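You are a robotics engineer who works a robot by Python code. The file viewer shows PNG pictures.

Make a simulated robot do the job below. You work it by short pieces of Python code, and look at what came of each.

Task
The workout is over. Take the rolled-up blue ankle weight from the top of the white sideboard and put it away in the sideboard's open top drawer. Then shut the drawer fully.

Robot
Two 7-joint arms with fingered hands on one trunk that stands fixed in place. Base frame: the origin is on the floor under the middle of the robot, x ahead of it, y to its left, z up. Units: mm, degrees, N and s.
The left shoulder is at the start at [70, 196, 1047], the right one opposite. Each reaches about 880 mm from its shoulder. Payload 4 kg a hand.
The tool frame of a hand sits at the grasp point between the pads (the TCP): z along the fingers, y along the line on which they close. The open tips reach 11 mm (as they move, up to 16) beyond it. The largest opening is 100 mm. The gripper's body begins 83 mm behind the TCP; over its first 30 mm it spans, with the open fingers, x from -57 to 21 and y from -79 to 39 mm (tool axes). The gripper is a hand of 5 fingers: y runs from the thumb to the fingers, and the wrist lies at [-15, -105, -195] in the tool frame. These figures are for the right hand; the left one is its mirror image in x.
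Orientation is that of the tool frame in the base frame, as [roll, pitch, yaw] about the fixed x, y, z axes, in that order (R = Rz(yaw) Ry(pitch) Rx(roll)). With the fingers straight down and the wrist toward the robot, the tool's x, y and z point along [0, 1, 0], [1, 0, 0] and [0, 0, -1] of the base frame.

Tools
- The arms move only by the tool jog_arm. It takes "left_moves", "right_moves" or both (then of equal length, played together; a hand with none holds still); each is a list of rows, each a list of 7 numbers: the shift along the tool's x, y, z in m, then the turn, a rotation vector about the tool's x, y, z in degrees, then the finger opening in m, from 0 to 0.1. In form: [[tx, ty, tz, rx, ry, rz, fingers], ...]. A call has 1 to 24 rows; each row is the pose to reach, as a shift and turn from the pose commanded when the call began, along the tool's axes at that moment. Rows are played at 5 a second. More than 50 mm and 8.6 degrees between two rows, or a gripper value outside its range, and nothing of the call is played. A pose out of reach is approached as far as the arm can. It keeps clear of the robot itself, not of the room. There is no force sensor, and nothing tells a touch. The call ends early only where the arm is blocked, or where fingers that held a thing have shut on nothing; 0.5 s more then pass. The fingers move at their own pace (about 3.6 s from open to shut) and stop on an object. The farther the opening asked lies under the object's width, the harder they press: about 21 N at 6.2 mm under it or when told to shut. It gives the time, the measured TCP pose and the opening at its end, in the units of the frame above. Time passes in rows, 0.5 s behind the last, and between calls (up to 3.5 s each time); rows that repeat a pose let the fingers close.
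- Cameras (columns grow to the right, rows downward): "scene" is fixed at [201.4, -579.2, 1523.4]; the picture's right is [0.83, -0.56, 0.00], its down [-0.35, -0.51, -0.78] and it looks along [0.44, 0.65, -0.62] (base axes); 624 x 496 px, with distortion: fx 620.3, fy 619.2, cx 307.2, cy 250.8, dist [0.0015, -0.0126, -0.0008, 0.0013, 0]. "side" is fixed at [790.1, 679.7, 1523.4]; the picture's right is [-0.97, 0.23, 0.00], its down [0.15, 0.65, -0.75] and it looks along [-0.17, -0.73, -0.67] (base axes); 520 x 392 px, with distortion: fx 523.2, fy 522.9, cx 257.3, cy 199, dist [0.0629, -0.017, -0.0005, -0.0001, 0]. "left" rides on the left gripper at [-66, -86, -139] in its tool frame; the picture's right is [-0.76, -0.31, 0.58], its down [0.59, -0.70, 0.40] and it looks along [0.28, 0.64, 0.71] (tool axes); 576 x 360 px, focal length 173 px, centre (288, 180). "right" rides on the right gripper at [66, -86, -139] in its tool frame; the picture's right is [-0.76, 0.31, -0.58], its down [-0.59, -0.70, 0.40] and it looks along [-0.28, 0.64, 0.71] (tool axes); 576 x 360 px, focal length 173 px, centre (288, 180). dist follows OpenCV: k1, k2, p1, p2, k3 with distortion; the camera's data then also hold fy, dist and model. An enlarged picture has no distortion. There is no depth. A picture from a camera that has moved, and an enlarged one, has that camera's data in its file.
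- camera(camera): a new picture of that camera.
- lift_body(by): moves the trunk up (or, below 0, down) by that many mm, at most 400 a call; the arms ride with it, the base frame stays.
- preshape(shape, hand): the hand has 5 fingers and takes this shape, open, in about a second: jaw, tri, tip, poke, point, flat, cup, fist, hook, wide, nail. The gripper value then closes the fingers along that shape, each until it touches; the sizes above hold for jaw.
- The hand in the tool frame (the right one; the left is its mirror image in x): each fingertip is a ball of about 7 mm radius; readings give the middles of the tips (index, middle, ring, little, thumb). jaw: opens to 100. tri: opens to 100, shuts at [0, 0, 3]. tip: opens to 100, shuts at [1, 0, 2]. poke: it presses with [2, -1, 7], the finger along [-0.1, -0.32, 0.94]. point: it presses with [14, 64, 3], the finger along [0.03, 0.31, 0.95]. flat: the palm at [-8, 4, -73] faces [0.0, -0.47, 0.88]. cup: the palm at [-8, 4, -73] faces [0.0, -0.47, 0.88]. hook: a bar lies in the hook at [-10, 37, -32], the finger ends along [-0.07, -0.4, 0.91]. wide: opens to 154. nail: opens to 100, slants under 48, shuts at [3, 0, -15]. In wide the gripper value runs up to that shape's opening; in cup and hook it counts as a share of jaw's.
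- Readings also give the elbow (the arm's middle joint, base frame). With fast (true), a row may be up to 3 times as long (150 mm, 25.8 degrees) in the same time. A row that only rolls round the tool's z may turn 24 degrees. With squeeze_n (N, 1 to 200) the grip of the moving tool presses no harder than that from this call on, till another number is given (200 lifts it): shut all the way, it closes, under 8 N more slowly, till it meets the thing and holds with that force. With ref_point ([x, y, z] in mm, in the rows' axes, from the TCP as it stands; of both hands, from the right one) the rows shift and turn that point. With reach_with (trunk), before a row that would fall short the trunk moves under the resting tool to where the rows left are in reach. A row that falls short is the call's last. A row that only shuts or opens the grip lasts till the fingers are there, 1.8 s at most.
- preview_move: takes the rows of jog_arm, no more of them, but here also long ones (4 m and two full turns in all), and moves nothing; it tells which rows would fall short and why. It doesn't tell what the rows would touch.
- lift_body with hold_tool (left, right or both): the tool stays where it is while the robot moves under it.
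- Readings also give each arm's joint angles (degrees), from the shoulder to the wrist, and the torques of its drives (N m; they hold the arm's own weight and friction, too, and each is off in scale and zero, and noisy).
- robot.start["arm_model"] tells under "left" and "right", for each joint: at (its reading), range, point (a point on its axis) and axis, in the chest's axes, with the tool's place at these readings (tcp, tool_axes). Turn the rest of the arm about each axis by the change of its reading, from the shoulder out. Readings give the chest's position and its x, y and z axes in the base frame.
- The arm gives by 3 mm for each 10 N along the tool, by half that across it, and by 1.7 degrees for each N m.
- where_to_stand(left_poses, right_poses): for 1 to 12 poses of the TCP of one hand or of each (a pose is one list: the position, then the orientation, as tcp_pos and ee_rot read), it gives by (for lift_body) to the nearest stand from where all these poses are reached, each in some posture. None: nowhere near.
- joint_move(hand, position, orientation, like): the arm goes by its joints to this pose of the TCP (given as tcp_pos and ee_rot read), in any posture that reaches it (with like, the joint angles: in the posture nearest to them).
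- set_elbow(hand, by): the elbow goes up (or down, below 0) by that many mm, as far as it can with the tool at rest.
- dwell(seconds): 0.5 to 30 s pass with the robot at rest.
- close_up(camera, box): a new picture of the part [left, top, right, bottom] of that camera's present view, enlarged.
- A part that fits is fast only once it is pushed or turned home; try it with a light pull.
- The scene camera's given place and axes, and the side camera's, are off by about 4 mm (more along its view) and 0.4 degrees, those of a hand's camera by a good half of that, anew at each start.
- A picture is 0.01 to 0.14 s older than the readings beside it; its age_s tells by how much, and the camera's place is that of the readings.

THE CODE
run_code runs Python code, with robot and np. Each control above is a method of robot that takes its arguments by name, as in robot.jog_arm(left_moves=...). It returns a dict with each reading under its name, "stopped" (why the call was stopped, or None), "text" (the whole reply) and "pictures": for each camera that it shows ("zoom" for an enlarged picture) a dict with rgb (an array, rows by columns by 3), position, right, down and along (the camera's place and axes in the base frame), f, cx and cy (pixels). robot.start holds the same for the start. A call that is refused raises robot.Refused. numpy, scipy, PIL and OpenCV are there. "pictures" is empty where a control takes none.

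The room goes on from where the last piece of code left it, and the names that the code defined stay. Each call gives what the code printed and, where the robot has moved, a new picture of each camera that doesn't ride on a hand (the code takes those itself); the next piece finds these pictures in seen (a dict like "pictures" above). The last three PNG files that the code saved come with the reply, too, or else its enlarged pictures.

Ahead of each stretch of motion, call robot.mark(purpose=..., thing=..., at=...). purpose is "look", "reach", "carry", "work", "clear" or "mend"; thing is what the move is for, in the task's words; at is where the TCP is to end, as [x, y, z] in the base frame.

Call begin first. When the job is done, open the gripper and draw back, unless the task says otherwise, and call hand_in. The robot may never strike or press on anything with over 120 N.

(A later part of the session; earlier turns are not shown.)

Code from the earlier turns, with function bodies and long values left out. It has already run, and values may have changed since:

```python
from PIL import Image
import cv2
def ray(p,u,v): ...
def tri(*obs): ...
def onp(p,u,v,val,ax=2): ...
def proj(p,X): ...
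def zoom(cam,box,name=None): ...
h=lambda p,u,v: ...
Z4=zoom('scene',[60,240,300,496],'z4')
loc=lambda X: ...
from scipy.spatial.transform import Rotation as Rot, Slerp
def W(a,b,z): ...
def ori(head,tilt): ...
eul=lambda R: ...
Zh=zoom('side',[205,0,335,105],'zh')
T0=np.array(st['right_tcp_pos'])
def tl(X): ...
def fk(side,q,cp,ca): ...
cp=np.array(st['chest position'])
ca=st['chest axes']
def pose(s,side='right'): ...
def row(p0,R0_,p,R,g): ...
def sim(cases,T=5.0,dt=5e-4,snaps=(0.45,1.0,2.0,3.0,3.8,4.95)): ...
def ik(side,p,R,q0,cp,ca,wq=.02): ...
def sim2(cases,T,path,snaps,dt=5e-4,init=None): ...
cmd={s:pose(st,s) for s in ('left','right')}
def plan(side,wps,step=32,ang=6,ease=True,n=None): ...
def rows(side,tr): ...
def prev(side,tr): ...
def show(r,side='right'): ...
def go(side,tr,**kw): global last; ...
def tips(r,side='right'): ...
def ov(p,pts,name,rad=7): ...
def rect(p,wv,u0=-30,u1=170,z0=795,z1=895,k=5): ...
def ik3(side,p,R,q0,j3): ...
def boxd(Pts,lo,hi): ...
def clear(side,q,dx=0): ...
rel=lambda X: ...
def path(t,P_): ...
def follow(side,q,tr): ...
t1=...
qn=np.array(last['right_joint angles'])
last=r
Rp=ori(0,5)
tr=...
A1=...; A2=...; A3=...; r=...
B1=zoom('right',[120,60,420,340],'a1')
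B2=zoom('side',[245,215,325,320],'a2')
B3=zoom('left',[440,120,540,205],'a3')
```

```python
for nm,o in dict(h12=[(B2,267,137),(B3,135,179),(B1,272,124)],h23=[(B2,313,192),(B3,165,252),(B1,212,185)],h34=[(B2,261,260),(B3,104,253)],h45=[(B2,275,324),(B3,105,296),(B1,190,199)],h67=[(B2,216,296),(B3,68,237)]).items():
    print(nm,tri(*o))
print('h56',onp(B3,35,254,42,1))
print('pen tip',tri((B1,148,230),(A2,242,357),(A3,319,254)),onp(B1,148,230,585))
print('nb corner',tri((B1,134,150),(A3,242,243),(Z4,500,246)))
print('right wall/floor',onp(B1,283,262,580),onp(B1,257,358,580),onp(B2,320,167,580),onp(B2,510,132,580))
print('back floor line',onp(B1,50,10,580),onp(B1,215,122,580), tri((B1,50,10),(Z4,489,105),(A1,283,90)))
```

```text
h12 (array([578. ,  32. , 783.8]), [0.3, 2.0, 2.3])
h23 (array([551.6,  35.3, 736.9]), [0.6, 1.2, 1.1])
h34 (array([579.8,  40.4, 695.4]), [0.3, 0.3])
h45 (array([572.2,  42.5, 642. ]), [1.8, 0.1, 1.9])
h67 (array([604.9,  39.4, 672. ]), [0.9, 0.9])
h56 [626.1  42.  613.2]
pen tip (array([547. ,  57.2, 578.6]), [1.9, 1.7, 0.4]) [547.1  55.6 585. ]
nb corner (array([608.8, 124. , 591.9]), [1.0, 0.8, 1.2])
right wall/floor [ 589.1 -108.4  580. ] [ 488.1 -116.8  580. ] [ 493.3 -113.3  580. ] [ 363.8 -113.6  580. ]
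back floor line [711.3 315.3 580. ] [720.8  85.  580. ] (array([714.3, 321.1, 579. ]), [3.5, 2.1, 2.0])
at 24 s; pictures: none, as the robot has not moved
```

```python
def sim3(cases,T,path,snaps,ch,s0,dt=5e-4):
    B=len(cases);G=lambda k:np.array([c[k] for c in cases],float)
    n=13;X=np.zeros((B,n),complex);A=np.zeros((B,n));c=ch[:,0]+1j*ch[:,1]
    X[:,:11]=(c[1:]+c[:-1])/2;A[:,:11]=np.unwrap(np.angle(c[1:]-c[:-1]));L=np.abs(c[1:]-c[:-1])/2
    ga=np.zeros((B,n));gb=ga.copy();gr=ga.copy()
    ga[:,:7]=(G('a')-G('r'))[:,None];gb[:,:7]=(G('b')-G('r'))[:,None];gr[:,:7]=G('r')[:,None]
    ga[:,7:11]=18;gr[:,7:11]=2.5;ga[:,11]=30;ga[:,12]=12;gr[:,11:]=7.3
    prs=[(i,j) for i in range(n) for j in range(n) if i!=j and not(abs(i-j)==1 and max(i,j)<11) and not(min(i,j)>=11) and not(7<=i<11 and 7<=j<11)]
    I=[];J=[];sx=[];sy=[]
    for i,j in prs+[(i,-1) for i in range(n)]:
        for s in ([(1,1),(1,-1),(-1,1),(-1,-1)] if i<7 else [(1,0),(-1,0)]): I.append(i);J.append(j);sx.append(s[0]);sy.append(s[1])
    I,J,sx,sy=map(np.array,(I,J,sx,sy));fl=J<0;Jc=np.where(fl,0,J)
    lc=ga[:,I]*sx+1j*gb[:,I]*sy;MI=np.eye(n)[I];MJ=np.eye(n)[Jc]*(~fl)[:,None]
    mu=np.where((I>=11)|(J>=11),G('muf')[:,None],G('mu')[:,None]);ts=np.zeros(mu.shape)
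    aJ,bJ,rJ,rI=ga[:,Jc],gb[:,Jc],gr[:,Jc],gr[:,I]
    m=2.5e-4;In=m*500;V=np.zeros_like(X);Wv=np.zeros_like(A);wt=np.array([1.55]*7+[.04]*4+[0,0])
    lim=np.zeros((B,10));lim[:,:6]=np.radians(G('lim'))[:,None];lim[:,6:]=np.radians(105)
    fr=np.zeros((B,10));fr[:,:6]=G('fr')[:,None];js=np.zeros((B,10))
    s=np.full(B,s0);Fm=np.zeros(B);out=[];PP={k:G(k) for k in cases[0]};fmax=np.zeros(B)
    for k in range(int(T/dt)):
        t=k*dt
        H,til,sc_=path(t,PP)
        s=np.where(sc_>s,np.minimum(s+dt*14,sc_),np.maximum(s-dt*16*(Fm<20),sc_));ey=np.exp(1j*til)
        A[:,11]=til-np.pi/2+np.radians(15-(57.5-s)*.7);A[:,12]=til-np.pi/2+np.radians(8+(57.5-s)*.5)
        tg=np.stack([H+(s-4j)*ey-30*np.exp(1j*A[:,11]),H+(-s-4j)*ey-12*np.exp(1j*A[:,12])],1)
        if k==0:X[:,11:]=tg
        E=np.exp(1j*A);F=-1j*wt*np.clip((t-.4)*5,0,1)-V*m*12;Tq=-Wv*In*12
        F[:,7:11]+=V[:,7:11]*m*8
        ff=(tg-X[:,11:])*2.0;F[:,11:]+=ff-V[:,11:]*.01;Fm=((ff[:,1]-ff[:,0])/ey).real/2;fmax=np.maximum(fmax,abs(ff.sum(1)))
        r1=E[:,:10]*L[:10];r2=-E[:,1:11]*L[1:]
        f=60*(X[:,1:11]+r2-X[:,:10]-r1)+.03*(V[:,1:11]+1j*Wv[:,1:11]*r2-V[:,:10]-1j*Wv[:,:10]*r1)
        q=A[:,1:11]-A[:,:10];qd=Wv[:,1:11]-Wv[:,:10];js=np.clip(js+qd*dt*3000,-fr,fr)
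        tq=(q-np.clip(q,-lim,lim))*2e4+js;tq[:,:6]+=qd[:,:6]*2
        F[:,:10]+=f;F[:,1:11]-=f;Tq[:,:10]+=(r1.conj()*f).imag+tq;Tq[:,1:11]-=(r2.conj()*f).imag+tq
        XI=X[:,I];XJ=X[:,Jc];EJ=E[:,Jc];C=XI+E[:,I]*lc;l=(C-XJ)*EJ.conj()
        d=l-(np.clip(l.real,-aJ,aJ)+1j*np.clip(l.imag,-bJ,bJ));dn=np.abs(d)+1e-9
        N=np.where(fl,1j,d/dn*EJ);pen=np.where(fl,580+rI-C.imag,rI+rJ-dn)
        cpnt=C-N*rI;ri=cpnt-XI;rj=cpnt-XJ
        vr=(V[:,I]+1j*Wv[:,I]*ri-(V[:,Jc]+1j*Wv[:,Jc]*rj)*(~fl))*N.conj()
        fn=np.maximum(pen*15*min(1,.02+t*4)-.01*vr.real,0)*(pen>0)
        ts=np.clip(ts-vr.imag*dt*10,-mu*fn,mu*fn);fc=(fn+1j*ts)*N
        F+=fc@(MI-MJ);Tq+=(ri.conj()*fc).imag@MI-(rj.conj()*fc).imag@MJ
        V+=F/m*dt;Wv[:,:11]+=Tq[:,:11]/In*dt;X+=V*dt;A+=Wv*dt
        if any(abs(t-x)<dt/2 for x in snaps): out.append((X.copy(),A.copy(),s.copy(),ff.sum(1)))
    im=np.full((B*150,len(out)*200,3),255,np.uint8)
    for b in range(B):
        for o,(Xs,As,ss,fs) in enumerate(out):
            sub=np.full((150,200,3),255,np.uint8);sc=.7
            px=lambda p:(int((p.real-420)*sc),int((785-p.imag)*sc))
            cv2.line(sub,px(400+580j),px(800+580j),(0,0,0),1);cv2.rectangle(sub,px(424+580j),px(476+594j),(0,150,0),1)
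            for i in range(n):
                pp=np.array([px(Xs[b,i]+np.exp(1j*As[b,i])*(ga[b,i]*np.sign(np.cos(a))+1j*gb[b,i]*np.sign(np.sin(a))+gr[b,i]*np.exp(1j*a))) for a in np.linspace(.1,6.38,33)])
                cv2.polylines(sub,[pp],True,(0,100,255) if i<7 else (0,0,0) if i<11 else (255,0,0),1)
            cv2.putText(sub,'%d w%d F%d'%(b,2*ss[b]-15,fs[b].imag),(2,12),0,.35,(0,0,0));im[b*150:b*150+150,o*200:o*200+200]=sub
    return im,fmax.round()
ch=np.array([[580,731.5],[577,783.5],[551.6,738],[579.8,694.5],[572.2,643],[620,622],[604.9,672],[600,724],[599,762],[576,793],[548,766],[552,727.]])
KT=[0,1,1.6,1.9,2.2,2.5,2.8,3.1,3.4,3.6,4.6,5.4,7]
KX=[577,577,598,594,572,552,538,530,526,526,539,539,539];KZ=[745,745,708,695,689,677,661,648,638,638,646,760,760]
def path(t,P_): return np.interp(t,KT,KX)+1j*np.interp(t,KT,KZ)+0*P_['a'],np.radians(5)+0*P_['a'],(7 if t<3.6 else 43)
cases=[dict(a=25,b=b_,r=r_,mu=mu_,muf=1.1,lim=150,fr=fr_) for fr_ in (15,40,80) for b_,r_,mu_ in ((12,12,.6),(12,12,1.0),(11,4,.8))]
im,fm=sim3(cases,7,path,(.95,2.2,2.8,3.55,4.6,6.95),ch,31.);print(fm);Image.fromarray(im).save('sim.png')
print([tl(onp(Zh,a,b,T0[1]-8,1))[1:].tolist() for a,b in [(68,262),(118,172),(124,142),(175,98),(248,47),(252,15)]])
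```

```text
[41. 39. 39. 41. 44. 47. 19. 15. 38.]
[[63.9, -37.6], [36.7, -83.0], [33.2, -98.2], [7.4, -117.9], [-28.7, -139.6], [-30.5, -154.9]]
at 24 s; pictures: sim.png
```

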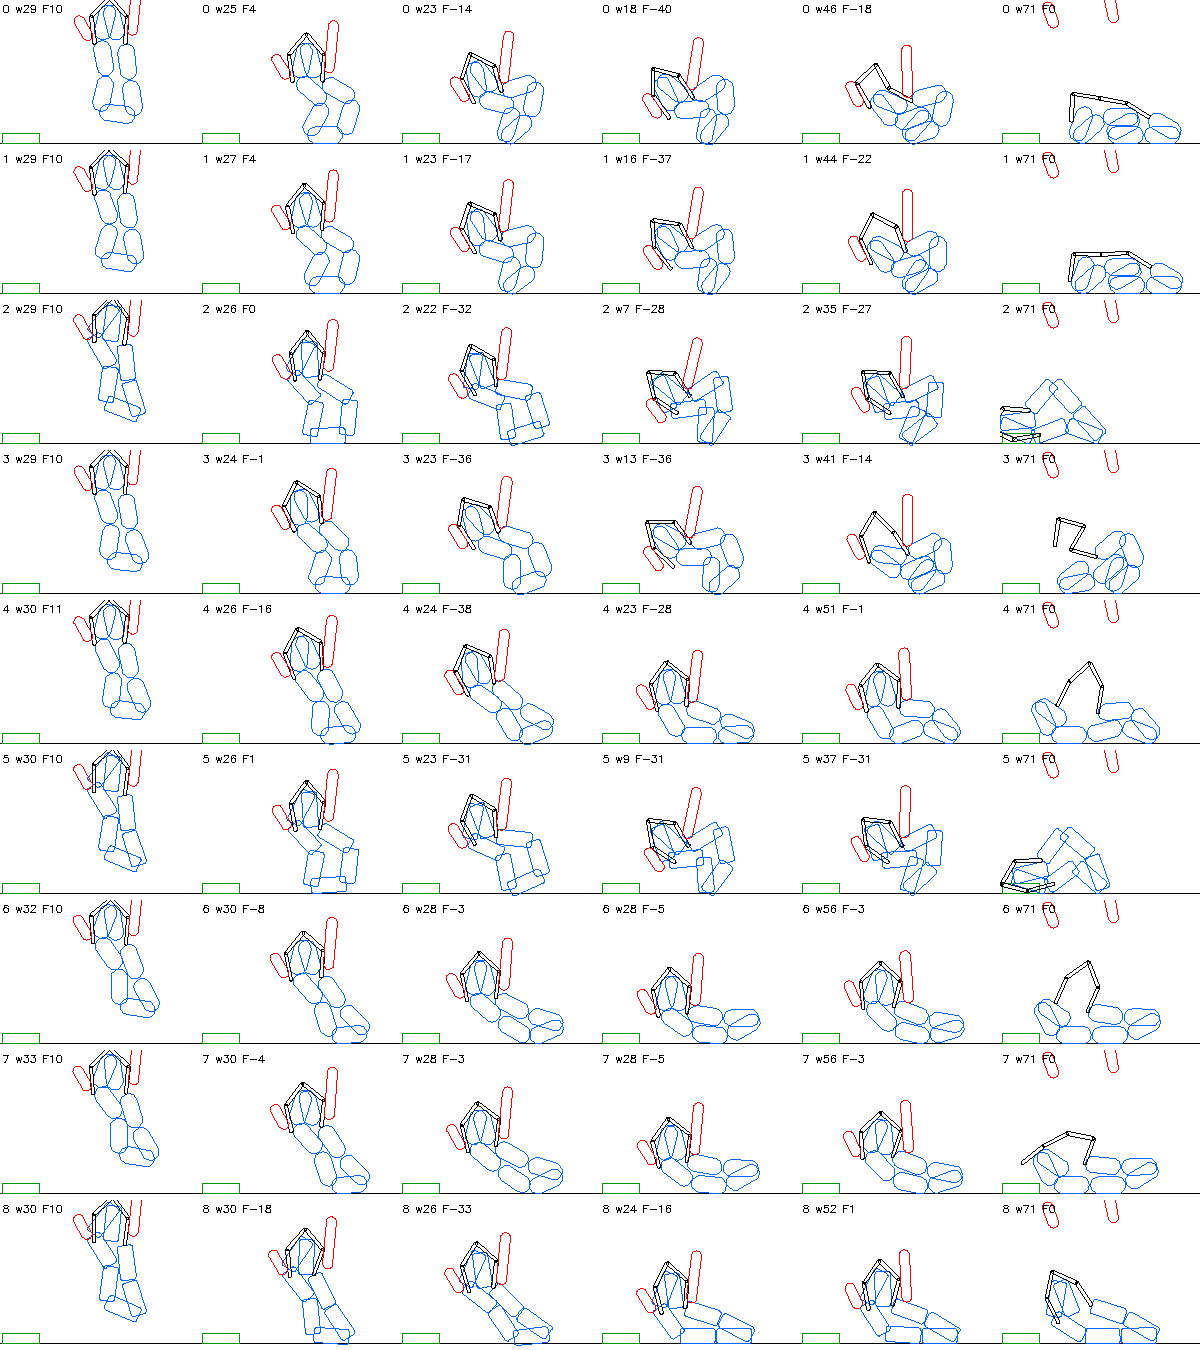

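```python
tr=plan('right',[([597,-31,722],Rp,0),([598,-31,704],Rp,0),([570,-31,692],Rp,0),([547,-31,675],Rp,0)],n=12)
r=go('right',tr)
B1=zoom('right',[120,60,420,340],'a1');B2=zoom('side',[245,205,365,330],'a2');B3=zoom('left',[440,120,560,215],'a3')
```

```text
t 26.5 stopped None
right_tcp_pos [546.6, -30.6, 676.8]
right_ee_rot [174.6, 0.2, 90.3]
right_gripper_width 39.9
right_fingertips [[6.1, 28.7, 3.9], [-11.1, 26.8, 3.0], [-27.1, 27.4, 0.7], [-42.3, 27.7, -13.0], [-1.3, -31.9, 4.1]]
right_joint angles [75.7, 31.8, -94.2, 110.9, 21.9, -78.4, 89.0]
right_joint torques [18.44, 1.01, 11.97, 2.69, -1.51, 0.09, 0.15]
right_elbow [352.1, -349.2, 921.2]
[51.5, 0.8, 1049.9] [0.9857, 0.0, -0.1688]
at 26 s; pictures: scene, side, a1.png, a2.png, a3.png
```

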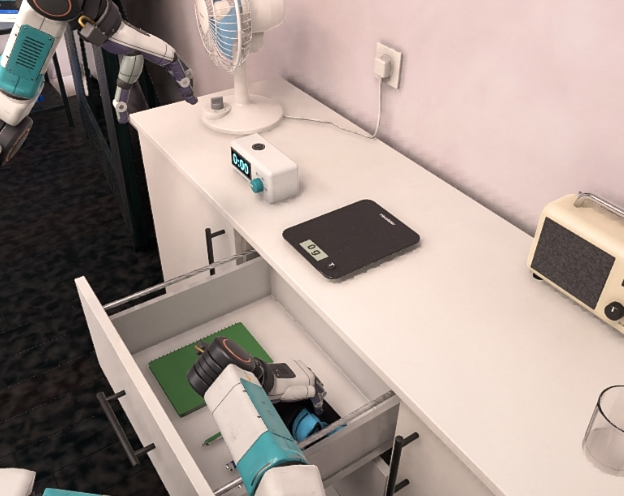

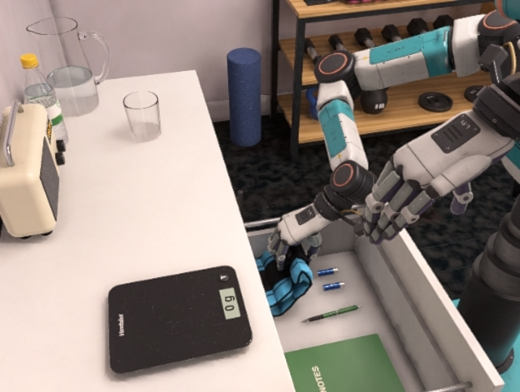

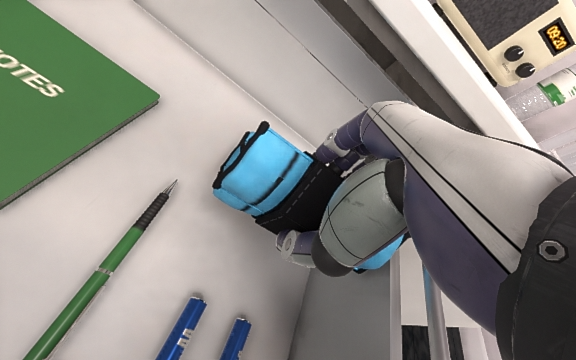

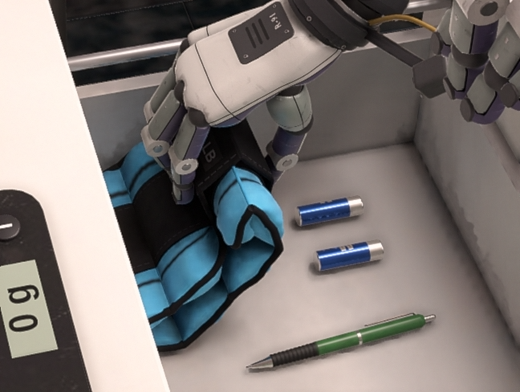

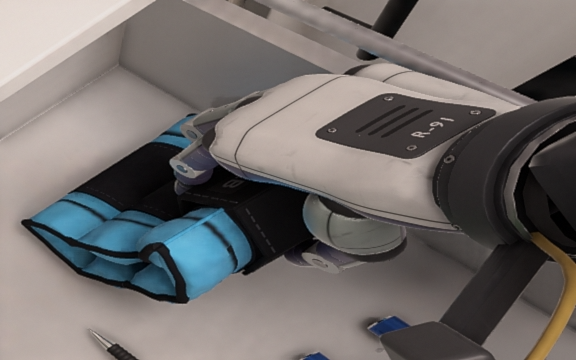

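```python
for nm,o in dict(h12=[(B2,252,208),(B3,158,249)],h23=[(B2,279,248),(B3,183,298)],h34=[(B2,231,296),(B3,129,287)],h45=[(B2,183,345),(B3,81,273)]).items():
    print(nm,tri(*o))
print('h56',onp(B3,25,222,36,1),'h67',onp(B3,81,241,36,1))
```

```text
h12 (array([543. ,  31.8, 717. ]), [0.3, 0.3])
h23 (array([521.7,  29.4, 669.2]), [1.3, 1.3])
h34 (array([551.6,  30. , 626.4]), [0.1, 0.1])
h45 (array([584.9,  31.6, 584.7]), [0.7, 0.7])
h56 [632.7  36.  609.5] h67 [585.5  36.  657.3]
at 26 s; pictures: none, as the robot has not moved
```

```python
tr=plan('right',[([533,-29,658],Rp,0),([528,-28,638],Rp,0)],n=6)
r=go('right',tr)
B1=zoom('right',[120,60,420,340],'a1');B2=zoom('side',[245,205,365,330],'a2');B3=zoom('left',[440,120,560,215],'a3')
```

```text
t 28.2 stopped None
right_tcp_pos [525.4, -27.6, 644.6]
right_ee_rot [174.6, 0.0, 89.9]
right_gripper_width 38.4
right_fingertips [[5.6, 25.9, 2.8], [-10.4, 23.0, 2.5], [-28.0, 23.6, -0.2], [-42.3, 27.7, -13.0], [0.2, -30.5, 4.4]]
right_joint angles [71.2, 31.0, -95.7, 110.5, 16.4, -78.4, 91.8]
right_joint torques [15.31, 2.0, 9.72, 1.93, -1.06, 0.44, -0.03]
right_elbow [340.0, -348.6, 896.8]
[50.6, 1.9, 1049.6] [0.9858, 0.0, -0.1678]
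at 28 s; pictures: scene, side, a1.png, a2.png, a3.png
```

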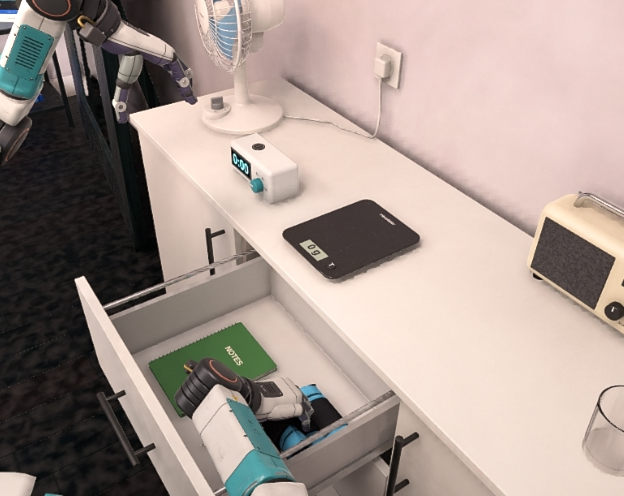

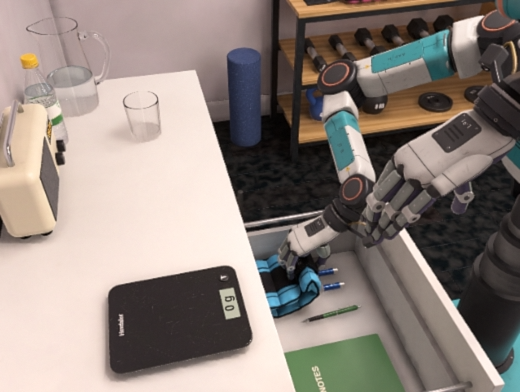

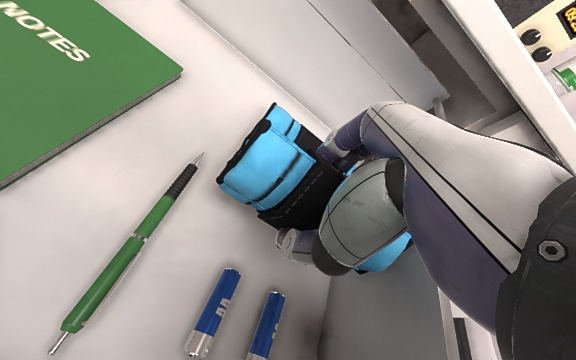

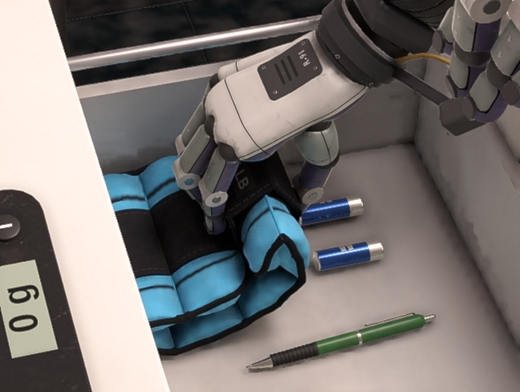

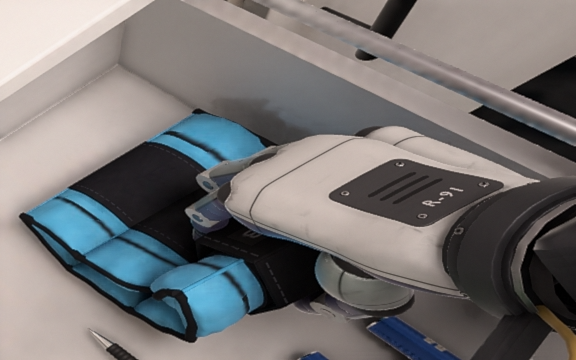

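```python
def ori2(head,tilt,rho): return Rot.from_euler('x',rho,degrees=True).as_matrix()@ori(head,tilt)
def tcp_for(tip,R,y=42): return np.array(tip,float)-R@np.array([-11,y,4.])
qn=np.array(last['right_joint angles'])
for nm,R,wp in [
 ('A',ori2(15,60,0),[([540,-28,770],Rp),([430,-190,800],ori2(8,35,0)),([285,-215,720],ori2(15,60,0)),([275,-70,690],None),([630,-70,690],None)]),
 ('B',ori2(0,30,70),[([540,-28,770],Rp),([430,-190,810],ori2(0,20,40)),([275,-205,730],None),([265,-40,700],None),([615,-40,700],None)]),
 ('C',ori2(0,20,80),[([540,-28,770],Rp),([430,-190,810],ori2(0,15,45)),([275,-205,730],None),([265,0,720],None),([615,0,720],None)])]:
    wps=[(p,R if r_ is None else r_,68) for p,r_ in wp]
    print(nm);prev('right',[(np.array(p,float),r_,g) for p,r_,g in wps])
    t1=plan('right',wps,n=20)
    for q,x in list(zip(follow('right',qn,t1),t1))[1::2]: print(x[0].round(),q.round(),fk('right',q,cp,ca)[2][[3,5]].round().tolist())
for R in (ori2(0,25,0),ori2(0,25,35),ori2(20,25,20)):
  for y in (-30,60):
    print(y,robot.where_to_stand(right_poses=[list(map(float,tcp_for(t,R)))+eul(R) for t in ([315,y,830],[310,y,735],[650,y,735])])['text'])
```

```text
A
right hand would fall short: row 2, 3, 4, 5 (row 2: joint 4 at its end (1 is at the shoulder); short by 82.0 mm and 13.0 degrees; another posture of the arm reaches the last pose; with reach_with the robot looks for a place from which the rows are in reach)
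right fingertips at the last pose, as now bent (base frame): [[643.0, -60.0, 711.0], [646.0, -77.0, 710.0], [648.0, -94.0, 711.0], [644.0, -111.0, 720.0], [618.0, -73.0, 661.0]]
[538. -28. 719.] [ 78.  32. -91. 115.  26. -83.  88.] [[354.0, -354.0, 934.0], [417.0, -43.0, 904.0]]
[538. -32. 775.] [ 82.  34. -88. 121.  29. -87.  87.] [[357.0, -364.0, 959.0], [407.0, -49.0, 954.0]]
[ 483. -134.  796.] [ 77.  60. -94. 143.   3. -78.  89.] [[253.0, -476.0, 969.0], [310.0, -165.0, 931.0]]
[ 388. -201.  788.] [  58.   83. -110.  144.  -65.  -64.  118.] [[116.0, -532.0, 991.0], [191.0, -271.0, 827.0]]
[ 285. -215.  719.] [  40.   75. -122.  130. -101.  -90.  127.] [[113.0, -520.0, 939.0], [75.0, -287.0, 726.0]]
[275. -78. 691.] [  32.   48. -117.  126.  -94.  -94.  105.] [[152.0, -434.0, 812.0], [65.0, -150.0, 697.0]]
[306. -70. 690.] [  35.   47. -114.  126.  -90.  -91.  106.] [[166.0, -429.0, 813.0], [96.0, -142.0, 696.0]]
[403. -70. 690.] [  44.   47. -108.  122.  -78.  -83.  112.] [[206.0, -429.0, 833.0], [193.0, -142.0, 696.0]]
[524. -70. 690.] [  54.   44. -102.  109.  -67.  -72.  119.] [[251.0, -413.0, 851.0], [314.0, -142.0, 696.0]]
[630. -70. 690.] [ 60.  38. -98.  93. -63. -61. 127.] [[291.0, -382.0, 860.0], [420.0, -142.0, 696.0]]
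B
right hand would fall short: row 2, 3, 4, 5 (row 2: joint 4 at its end (1 is at the shoulder); short by 58.0 mm and 13.0 degrees; another posture of the arm reaches the last pose; with reach_with the robot looks for a place from which the rows are in reach)
right fingertips at the last pose, as now bent (base frame): [[639.0, -48.0, 709.0], [636.0, -54.0, 693.0], [635.0, -61.0, 678.0], [633.0, -78.0, 668.0], [590.0, -22.0, 693.0]]
[539. -28. 721.] [ 78.  32. -91. 115.  26. -83.  88.] [[354.0, -354.0, 935.0], [417.0, -43.0, 906.0]]
[537. -34. 778.] [ 81.  36. -86. 121.  31. -84.  88.] [[349.0, -375.0, 957.0], [410.0, -63.0, 958.0]]
[ 488. -131.  803.] [ 72.  67. -82. 139.  19. -60. 101.] [[213.0, -501.0, 976.0], [338.0, -209.0, 947.0]]
[ 399. -195.  803.] [ 61.  94. -96. 144. -42. -32. 160.] [[73.0, -540.0, 1040.0], [235.0, -316.0, 883.0]]
[ 277. -205.  732.] [  67.   84. -146.  135.   86.   71.   22.] [[101.0, -535.0, 997.0], [89.0, -321.0, 762.0]]
[266. -70. 703.] [  49.   51. -134.  133.  101.   91.   -0.] [[199.0, -450.0, 855.0], [77.0, -185.0, 729.0]]
[286. -40. 700.] [  49.   46. -130.  132.  106.   90.   -3.] [[216.0, -427.0, 839.0], [98.0, -154.0, 726.0]]
[381. -40. 700.] [  59.   47. -123.  128.  118.   80.    3.] [[250.0, -431.0, 872.0], [193.0, -154.0, 726.0]]
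[506. -40. 700.] [  69.   45. -117.  115.  129.   66.   11.] [[288.0, -418.0, 902.0], [317.0, -154.0, 726.0]]
[615. -40. 700.] [  74.   39. -113.   97.  133.   53.   18.] [[322.0, -388.0, 914.0], [426.0, -154.0, 726.0]]
C
every row is in reach
right fingertips at the last pose, as now bent (base frame): [[640.0, -5.0, 727.0], [638.0, -8.0, 710.0], [637.0, -13.0, 694.0], [637.0, -28.0, 681.0], [587.0, 14.0, 717.0]]
[539. -28. 726.] [ 79.  32. -90. 116.  27. -84.  87.] [[355.0, -354.0, 938.0], [417.0, -43.0, 911.0]]
[536. -38. 781.] [ 81.  38. -85. 122.  31. -82.  89.] [[343.0, -385.0, 957.0], [409.0, -73.0, 959.0]]
[ 484. -137.  804.] [ 71.  71. -81. 138.  24. -52. 100.] [[195.0, -510.0, 984.0], [342.0, -230.0, 947.0]]
[ 394. -196.  800.] [  66.   96. -100.  142.  -45.  -23.  169.] [[63.0, -540.0, 1045.0], [239.0, -330.0, 884.0]]
[ 276. -205.  731.] [  72.   85. -147.  128.   74.   63.   44.] [[97.0, -536.0, 1004.0], [111.0, -353.0, 745.0]]
[266. -58. 721.] [  55.   55. -136.  134.   96.   78.   14.] [[205.0, -466.0, 882.0], [101.0, -205.0, 732.0]]
[278.   0. 720.] [  52.   45. -130.  132.  105.   81.    6.] [[232.0, -421.0, 843.0], [113.0, -148.0, 731.0]]
[372.   0. 720.] [  63.   46. -124.  127.  115.   71.   14.] [[264.0, -424.0, 878.0], [207.0, -148.0, 731.0]]
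[501.   0. 720.] [  72.   43. -118.  113.  123.   57.   25.] [[302.0, -409.0, 909.0], [336.0, -148.0, 731.0]]
[615.   0. 720.] [  77.   36. -114.   93.  123.   45.   37.] [[334.0, -375.0, 921.0], [449.0, -148.0, 731.0]]
-30 by: 200.0
60 by: 200.0
-30 by: 200.0
60 by: None
-30 by: 200.0
60 by: 200.0
at 28 s; pictures: scene, side
```

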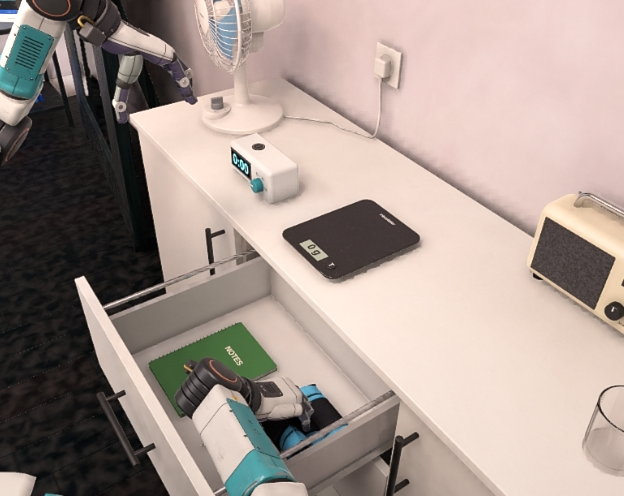

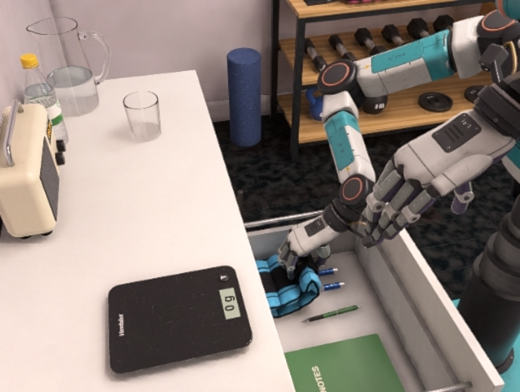

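```python
robot.mark(purpose='clear',thing='rolled-up blue ankle weight',at=[543,-28,862])
tr=[(np.array([x,-28,z],float),Rp,g) for x,z,g in [(528,640,42),(530,642,48),(533,644,53),(536,646,59),(539,649,64),(541,653,69),(543,658,72),(543,662,72)]]
r=go('right',tr)
B1=zoom('right',[120,60,420,340],'a1');B2=zoom('side',[245,205,365,330],'a2');B3=zoom('left',[440,120,560,215],'a3')
```

```text
t 30.3 stopped None
right_tcp_pos [542.2, -28.3, 662.5]
right_ee_rot [175.2, 0.0, 90.0]
right_gripper_width 74.9
right_fingertips [[5.4, 42.9, 2.5], [-11.0, 43.5, 4.6], [-28.2, 42.7, 0.1], [-43.6, 42.8, -15.8], [-0.8, -47.7, 2.6]]
right_joint angles [74.0, 31.2, -94.6, 109.9, 20.4, -77.8, 89.8]
right_joint torques [17.55, 1.17, 10.7, 2.96, -0.91, 0.13, 0.03]
right_elbow [349.5, -350.3, 911.0]
[51.4, 0.8, 1048.9] [0.9857, 0.0, -0.1683]
at 30 s; pictures: scene, side, a1.png, a2.png, a3.png
```

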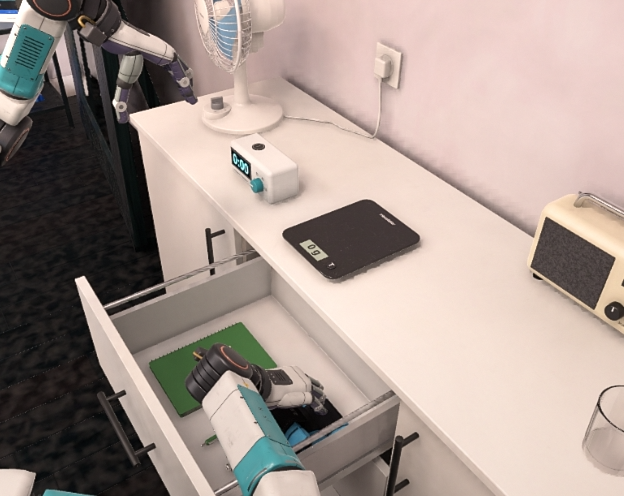

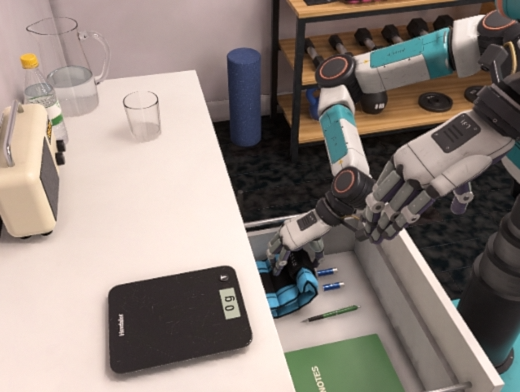

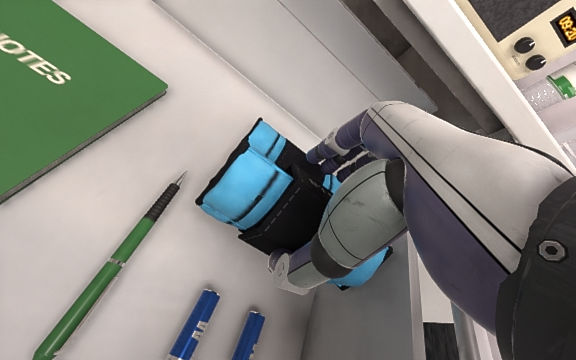

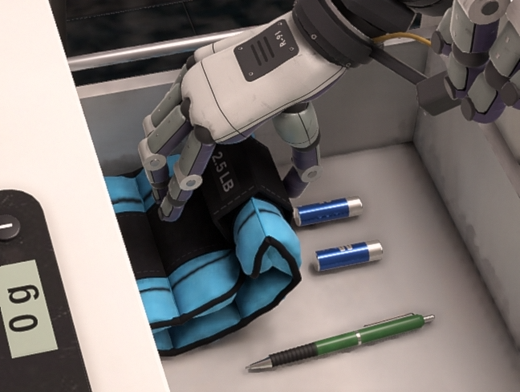

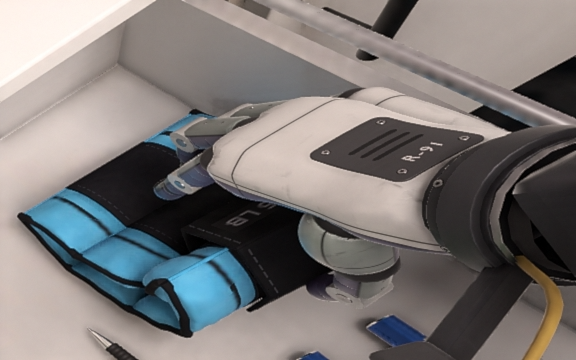

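```python
r=robot.lift_body(by=200);last=r;show(r);show(r,'left')
cmd={s:pose(r,s) for s in ('left','right')}
cp=np.array(r['chest position']);ca=r['chest axes']
B1=zoom('right',[0,60,420,360],'a1');B2=zoom('side',[245,205,365,330],'a2');B3=zoom('scene',[140,300,410,496],'a3')
```

```text
t 33.2 stopped None
right_tcp_pos [542.7, -28.6, 862.8]
right_ee_rot [174.8, 0.1, 90.1]
right_gripper_width 72.6
right_fingertips [[5.4, 42.9, 2.5], [-11.0, 43.5, 4.6], [-28.2, 42.7, 0.1], [-43.6, 42.8, -15.8], [0.1, -44.8, 3.0]]
right_joint angles [38.7, 21.9, -56.3, 101.9, 7.3, -80.7, 57.4]
right_joint torques [15.41, 0.76, 8.05, 6.33, -0.58, 0.58, 0.1]
right_elbow [240.0, -302.0, 996.0]
[11.5, -0.0, 1250.0] [0.9993, 0.0, -0.0378]
t 33.2 stopped None
left_tcp_pos [509.0, 285.4, 1299.4]
left_ee_rot [179.9, -0.1, 90.1]
left_gripper_width 100.0
left_fingertips [[-5.8, 54.7, -0.3], [10.6, 57.0, 3.2], [27.8, 57.7, -0.1], [42.7, 52.4, -20.7], [0.4, -57.6, 3.0]]
left_joint angles [84.2, 48.5, -31.7, 103.3, 65.0, -115.0, 34.3]
left_joint torques [15.68, 0.96, 5.65, 0.24, -0.32, 0.5, 0.03]
left_elbow [268.1, 444.1, 1242.4]
[11.5, -0.0, 1250.0] [0.9993, 0.0, -0.0378]
at 33 s; pictures: scene, side, a1.png, a2.png, a3.png
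```

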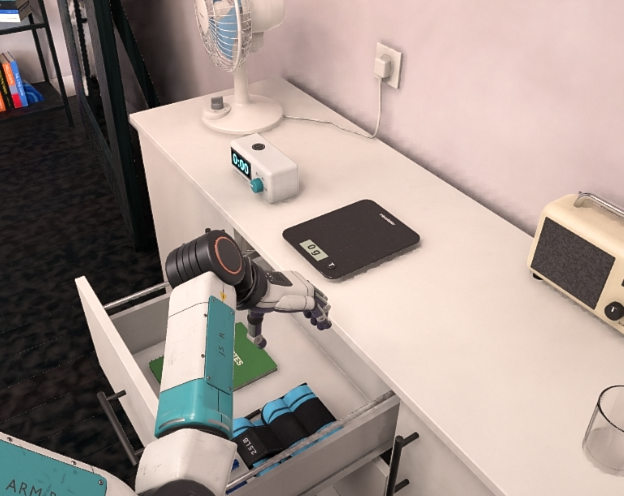

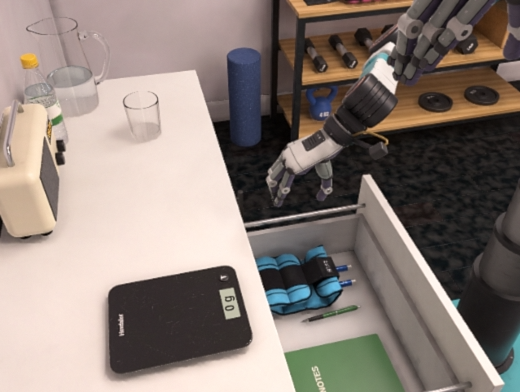

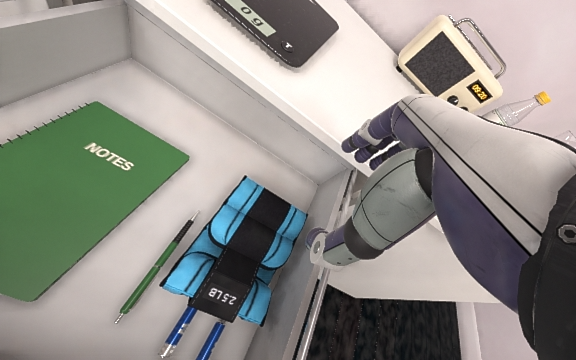

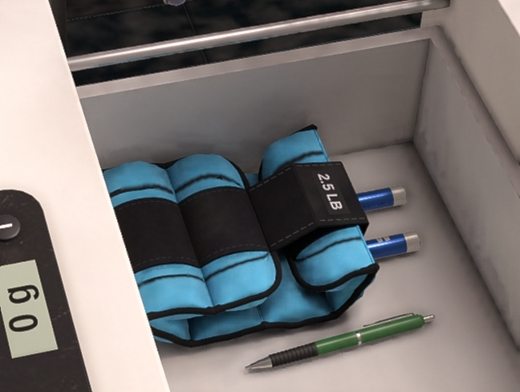

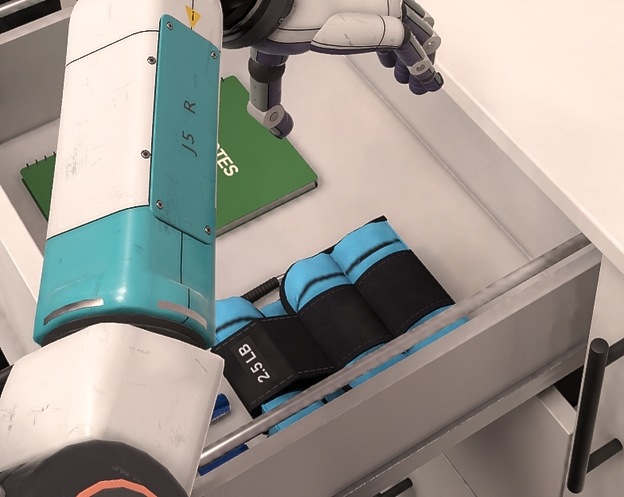

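```python
C1=zoom('right',[70,250,200,360],'a1');C2=zoom('side',[295,235,375,320],'a2')
L1=robot.camera(camera='left')['pictures']['left'];c=proj(L1,[470,-20,600])[0];print(c)
C3=zoom('left',[int(c[0]-48),int(c[1]-30),int(c[0]+48),int(c[1]+30)],'a3')
print('before',onp(B2,361,207,587),onp(B2,383,251,587),'now',onp(B2,405,195,587),onp(B2,418,242,587))
```

```text
[489.64767116 229.83976502]
before [424.1 -54.5 587. ] [422.8 -11.6 587. ] now [388.1 -58.  587. ] [395.1 -13.6 587. ]
at 33 s; pictures: a1.png, a2.png, a3.png
```

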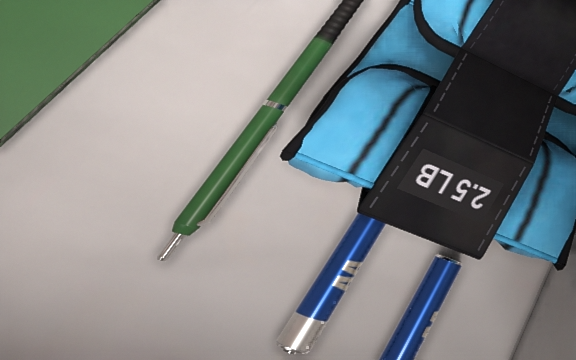

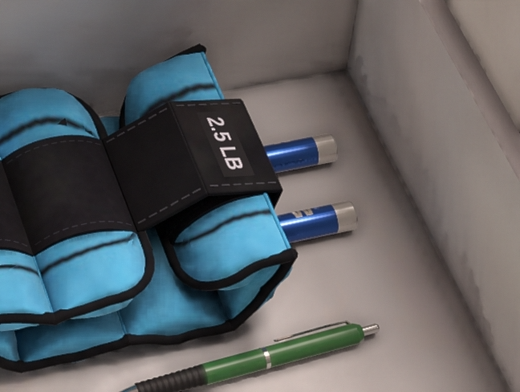

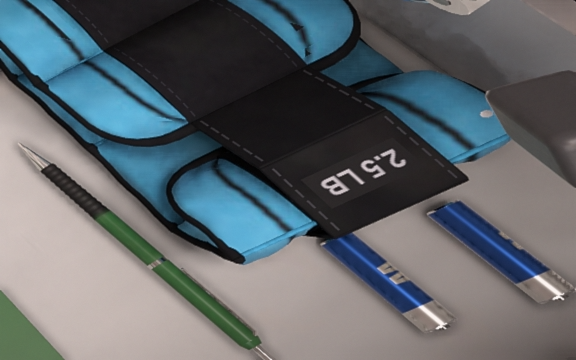

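```python
for nm,o in dict(h12=[(C1,286,154),(C2,292,256),(C3,238,258)],h12R=[(C1,566,264),(C2,202,48)],h23=[(C2,236,326),(C3,170,228)],s1L=[(C1,424,111),(C2,204,195),(C3,266,165)],s2L=[(C1,358,211),(C2,281,190),(C3,336,238)],s2R=[(C1,481,259),(C2,242,99),(C3,468,179)],b1=[(C1,298,343),(C2,354,216),(C3,438,324)],b2=[(C2,334,149),(C3,556,294)]).items():
    print(nm,tri(*o))
print('h23',onp(C2,236,326,33,1),'h34',onp(C2,135,340,33,1),'p1 end',onp(C2,172,245,15,1),'b2 back',onp(C3,443,209,587),onp(C1,449,260,587))
g=lambda p:(255*(p['rgb']/255.)**.45).astype(np.uint8)
C4=zoom('scene',[215,425,285,490])
Image.fromarray(g(C4)).resize((1040,828),Image.LANCZOS).save('a1.png');Image.fromarray(g(C2)).resize((1040,784),Image.LANCZOS).save('a2.png');Image.fromarray(g(C1)).resize((1152,720),Image.LANCZOS).save('a3.png')
```

```text
h12 (array([450.3,  33.1, 631. ]), [0.7, 0.6, 1.1])
h12R (array([ 449.5, -102.8,  631. ]), [1.7, 1.7])
h23 (array([475.4,  35.4, 588.9]), [1.3, 1.3])
s1L (array([480.7,  -5.9, 638.4]), [1.9, 1.0, 2.6])
s2L (array([441.7,  -5. , 631.1]), [0.5, 0.3, 0.6])
s2R (array([441.4, -63.2, 632.6]), [0.5, 0.7, 0.2])
b1 (array([395. , -19.1, 582.3]), [1.7, 2.3, 0.6])
b2 (array([387.8, -63.1, 581.8]), [1.7, 1.7])
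h23 [472.8  33.  583.9] h34 [523.3  33.  588.8] p1 end [502.5  15.  631.4] b2 back [435.6 -61.2 587. ] [437.1 -61.5 587. ]
at 33 s; pictures: a1.png, a2.png, a3.png
```

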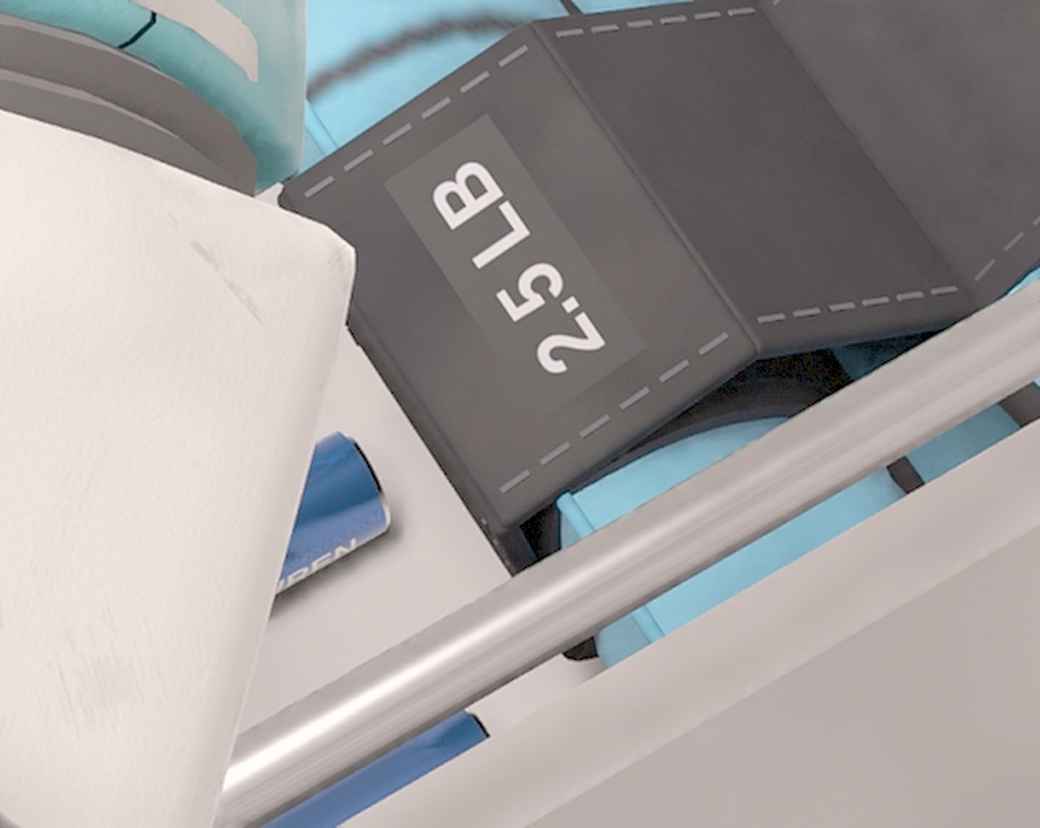

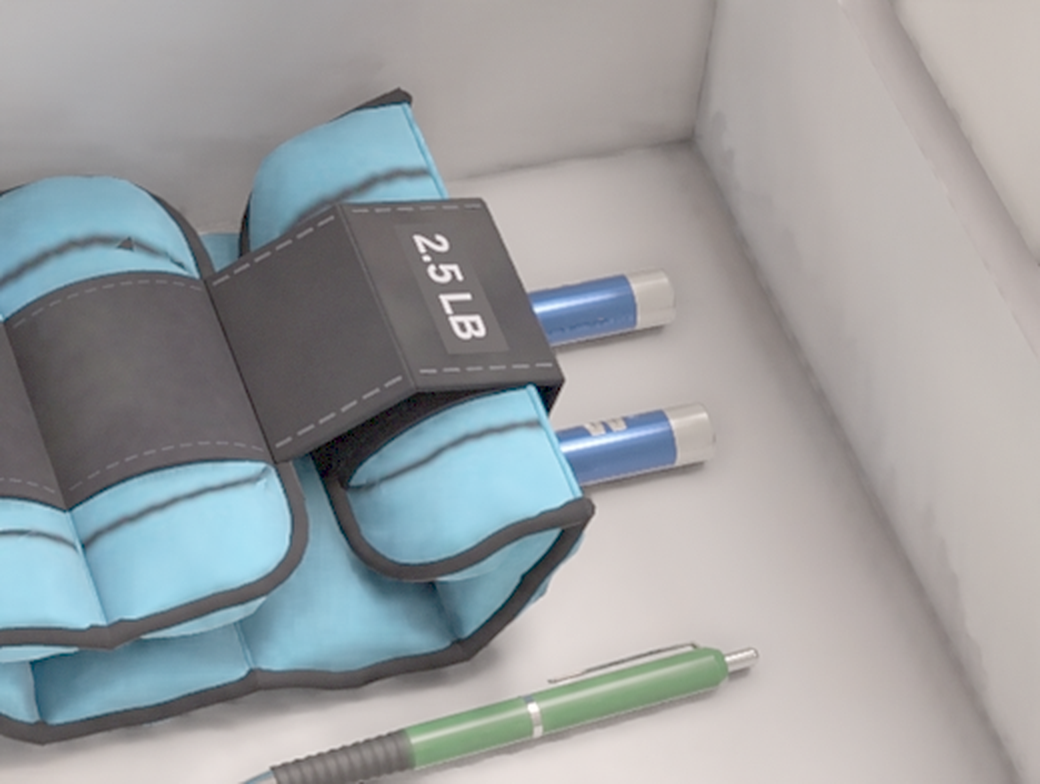

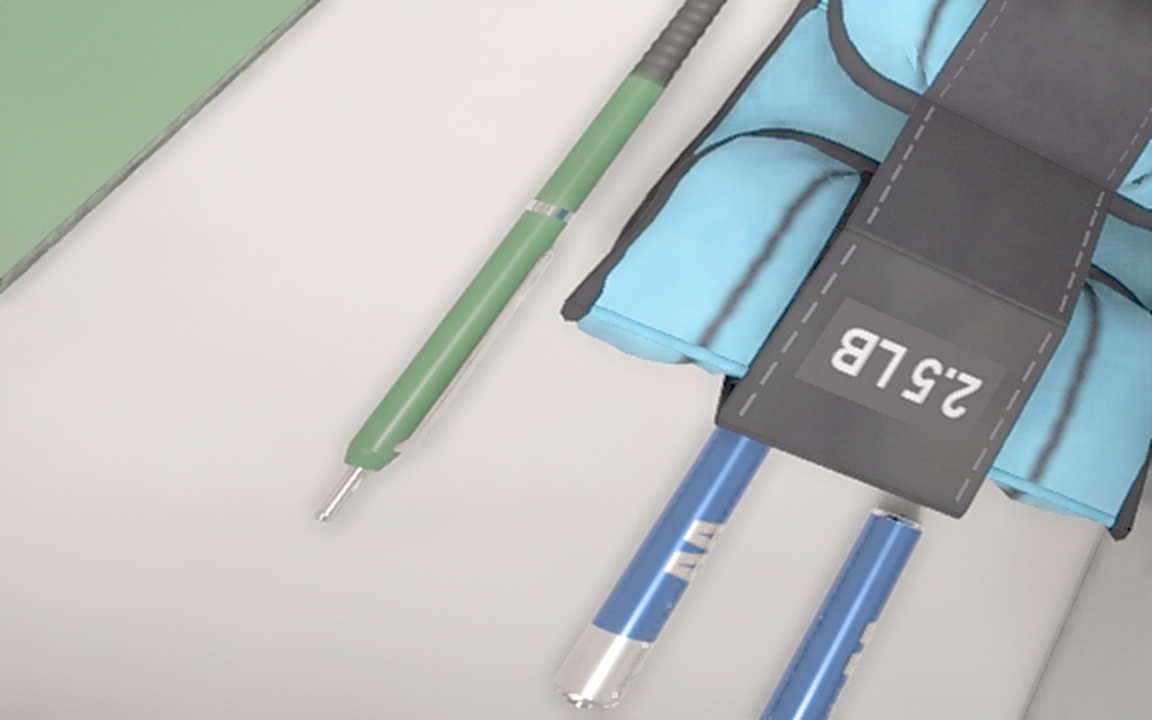

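```python
qn=np.array(last['right_joint angles'])
for hd,ti,ro,y in [(8,28,20,30),(10,28,10,10),(5,28,5,-10)]:
    Rq=ori2(hd,ti,ro)
    wps=[(tcp_for([335,y-15,825],Rq),ori2(hd,ti-6,ro),72),(tcp_for([302,y-5,785],Rq),Rq,72),(tcp_for([308,y,738],Rq),Rq,72),(tcp_for([655,y,738],Rq),Rq,72)]
    t1=plan('right',wps,n=24);print(hd,ti,ro,y);prev('right',t1)
    for q,x in list(zip(follow('right',qn,t1),t1))[2::3]: print(x[0].round(),q.round(),fk('right',q,cp,ca)[2][[3,5]].round().tolist())
```

```text
8 28 20 30
right hand would fall short: row 12 (row 12: the arm would meet the robot's body; short by 11.0 mm and 0.0 degrees; another posture of the arm reaches the last pose; with reach_with the robot looks for a place from which the rows are in reach)
right fingertips at the last pose, as now bent (base frame): [[653.0, 46.0, 744.0], [655.0, 30.0, 737.0], [656.0, 13.0, 735.0], [651.0, -7.0, 742.0], [577.0, 44.0, 700.0]]
[474. -15. 860.] [ 30.  26. -58. 115.  -1. -80.  64.] [[193.0, -324.0, 974.0], [339.0, -48.0, 1033.0]]
[389.   2. 846.] [ 17.  31. -64. 126. -18. -74.  74.] [[124.0, -347.0, 954.0], [239.0, -54.0, 999.0]]
[306.  23. 817.] [  3.  34. -70. 126. -44. -63.  90.] [[48.0, -363.0, 948.0], [141.0, -58.0, 941.0]]
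[267.  41. 726.] [ -2.  28. -76. 104. -71. -58. 115.] [[17.0, -332.0, 933.0], [86.0, -39.0, 828.0]]
[313.  41. 725.] [  3.  27. -74. 102. -66. -55. 114.] [[43.0, -326.0, 931.0], [132.0, -39.0, 826.0]]
[405.  41. 725.] [ 12.  24. -70.  95. -57. -48. 112.] [[96.0, -311.0, 931.0], [225.0, -39.0, 826.0]]
[517.  41. 725.] [ 23.  19. -67.  80. -49. -39. 112.] [[163.0, -279.0, 943.0], [337.0, -39.0, 826.0]]
[615.  41. 725.] [ 34.  10. -65.  59. -51. -27. 118.] [[222.0, -231.0, 965.0], [434.0, -39.0, 826.0]]
10 28 10 10
every row is in reach
right fingertips at the last pose, as now bent (base frame): [[652.0, 27.0, 741.0], [655.0, 10.0, 737.0], [656.0, -7.0, 738.0], [652.0, -25.0, 749.0], [577.0, 15.0, 698.0]]
[473. -24. 860.] [ 30.  27. -59. 116.  -1. -81.  63.] [[194.0, -329.0, 977.0], [338.0, -52.0, 1034.0]]
[387. -14. 845.] [ 19.  32. -65. 127. -17. -77.  71.] [[130.0, -356.0, 961.0], [238.0, -60.0, 1003.0]]
[304.  -0. 814.] [  6.  36. -73. 128. -42. -68.  82.] [[62.0, -374.0, 956.0], [140.0, -66.0, 949.0]]
[267.  17. 724.] [  1.  31. -79. 107. -66. -62. 104.] [[31.0, -346.0, 939.0], [88.0, -51.0, 836.0]]
[313.  17. 723.] [  6.  30. -77. 105. -61. -59. 103.] [[57.0, -342.0, 938.0], [134.0, -51.0, 835.0]]
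[406.  17. 723.] [ 15.  27. -73.  98. -51. -52. 101.] [[109.0, -327.0, 940.0], [227.0, -51.0, 835.0]]
[518.  17. 723.] [ 26.  22. -70.  83. -43. -42. 101.] [[173.0, -296.0, 952.0], [339.0, -51.0, 835.0]]
[615.  17. 723.] [ 36.  14. -68.  62. -42. -31. 104.] [[228.0, -249.0, 972.0], [436.0, -51.0, 835.0]]
5 28 5 -10
every row is in reach
right fingertips at the last pose, as now bent (base frame): [[653.0, 7.0, 740.0], [655.0, -10.0, 737.0], [655.0, -27.0, 739.0], [649.0, -44.0, 752.0], [577.0, -2.0, 698.0]]
[473. -28. 859.] [ 31.  27. -59. 116.  -2. -83.  63.] [[196.0, -328.0, 977.0], [338.0, -49.0, 1035.0]]
[387. -24. 844.] [ 20.  32. -66. 127. -18. -82.  70.] [[135.0, -353.0, 961.0], [237.0, -55.0, 1005.0]]
[303. -17. 814.] [  8.  35. -75. 128. -42. -77.  81.] [[69.0, -369.0, 954.0], [137.0, -58.0, 954.0]]
[268.  -1. 723.] [  3.  30. -82. 108. -63. -71. 100.] [[41.0, -343.0, 938.0], [85.0, -43.0, 843.0]]
[314.  -1. 723.] [  8.  29. -80. 106. -58. -68.  99.] [[66.0, -339.0, 938.0], [132.0, -43.0, 842.0]]
[407.  -1. 723.] [ 16.  27. -75.  99. -48. -61.  97.] [[116.0, -325.0, 941.0], [224.0, -43.0, 842.0]]
[518.  -1. 723.] [ 27.  21. -72.  84. -40. -51.  96.] [[178.0, -295.0, 954.0], [336.0, -43.0, 842.0]]
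[615.  -1. 723.] [ 36.  14. -70.  64. -36. -39.  98.] [[231.0, -250.0, 974.0], [433.0, -43.0, 842.0]]
at 33 s; pictures: scene, side
```

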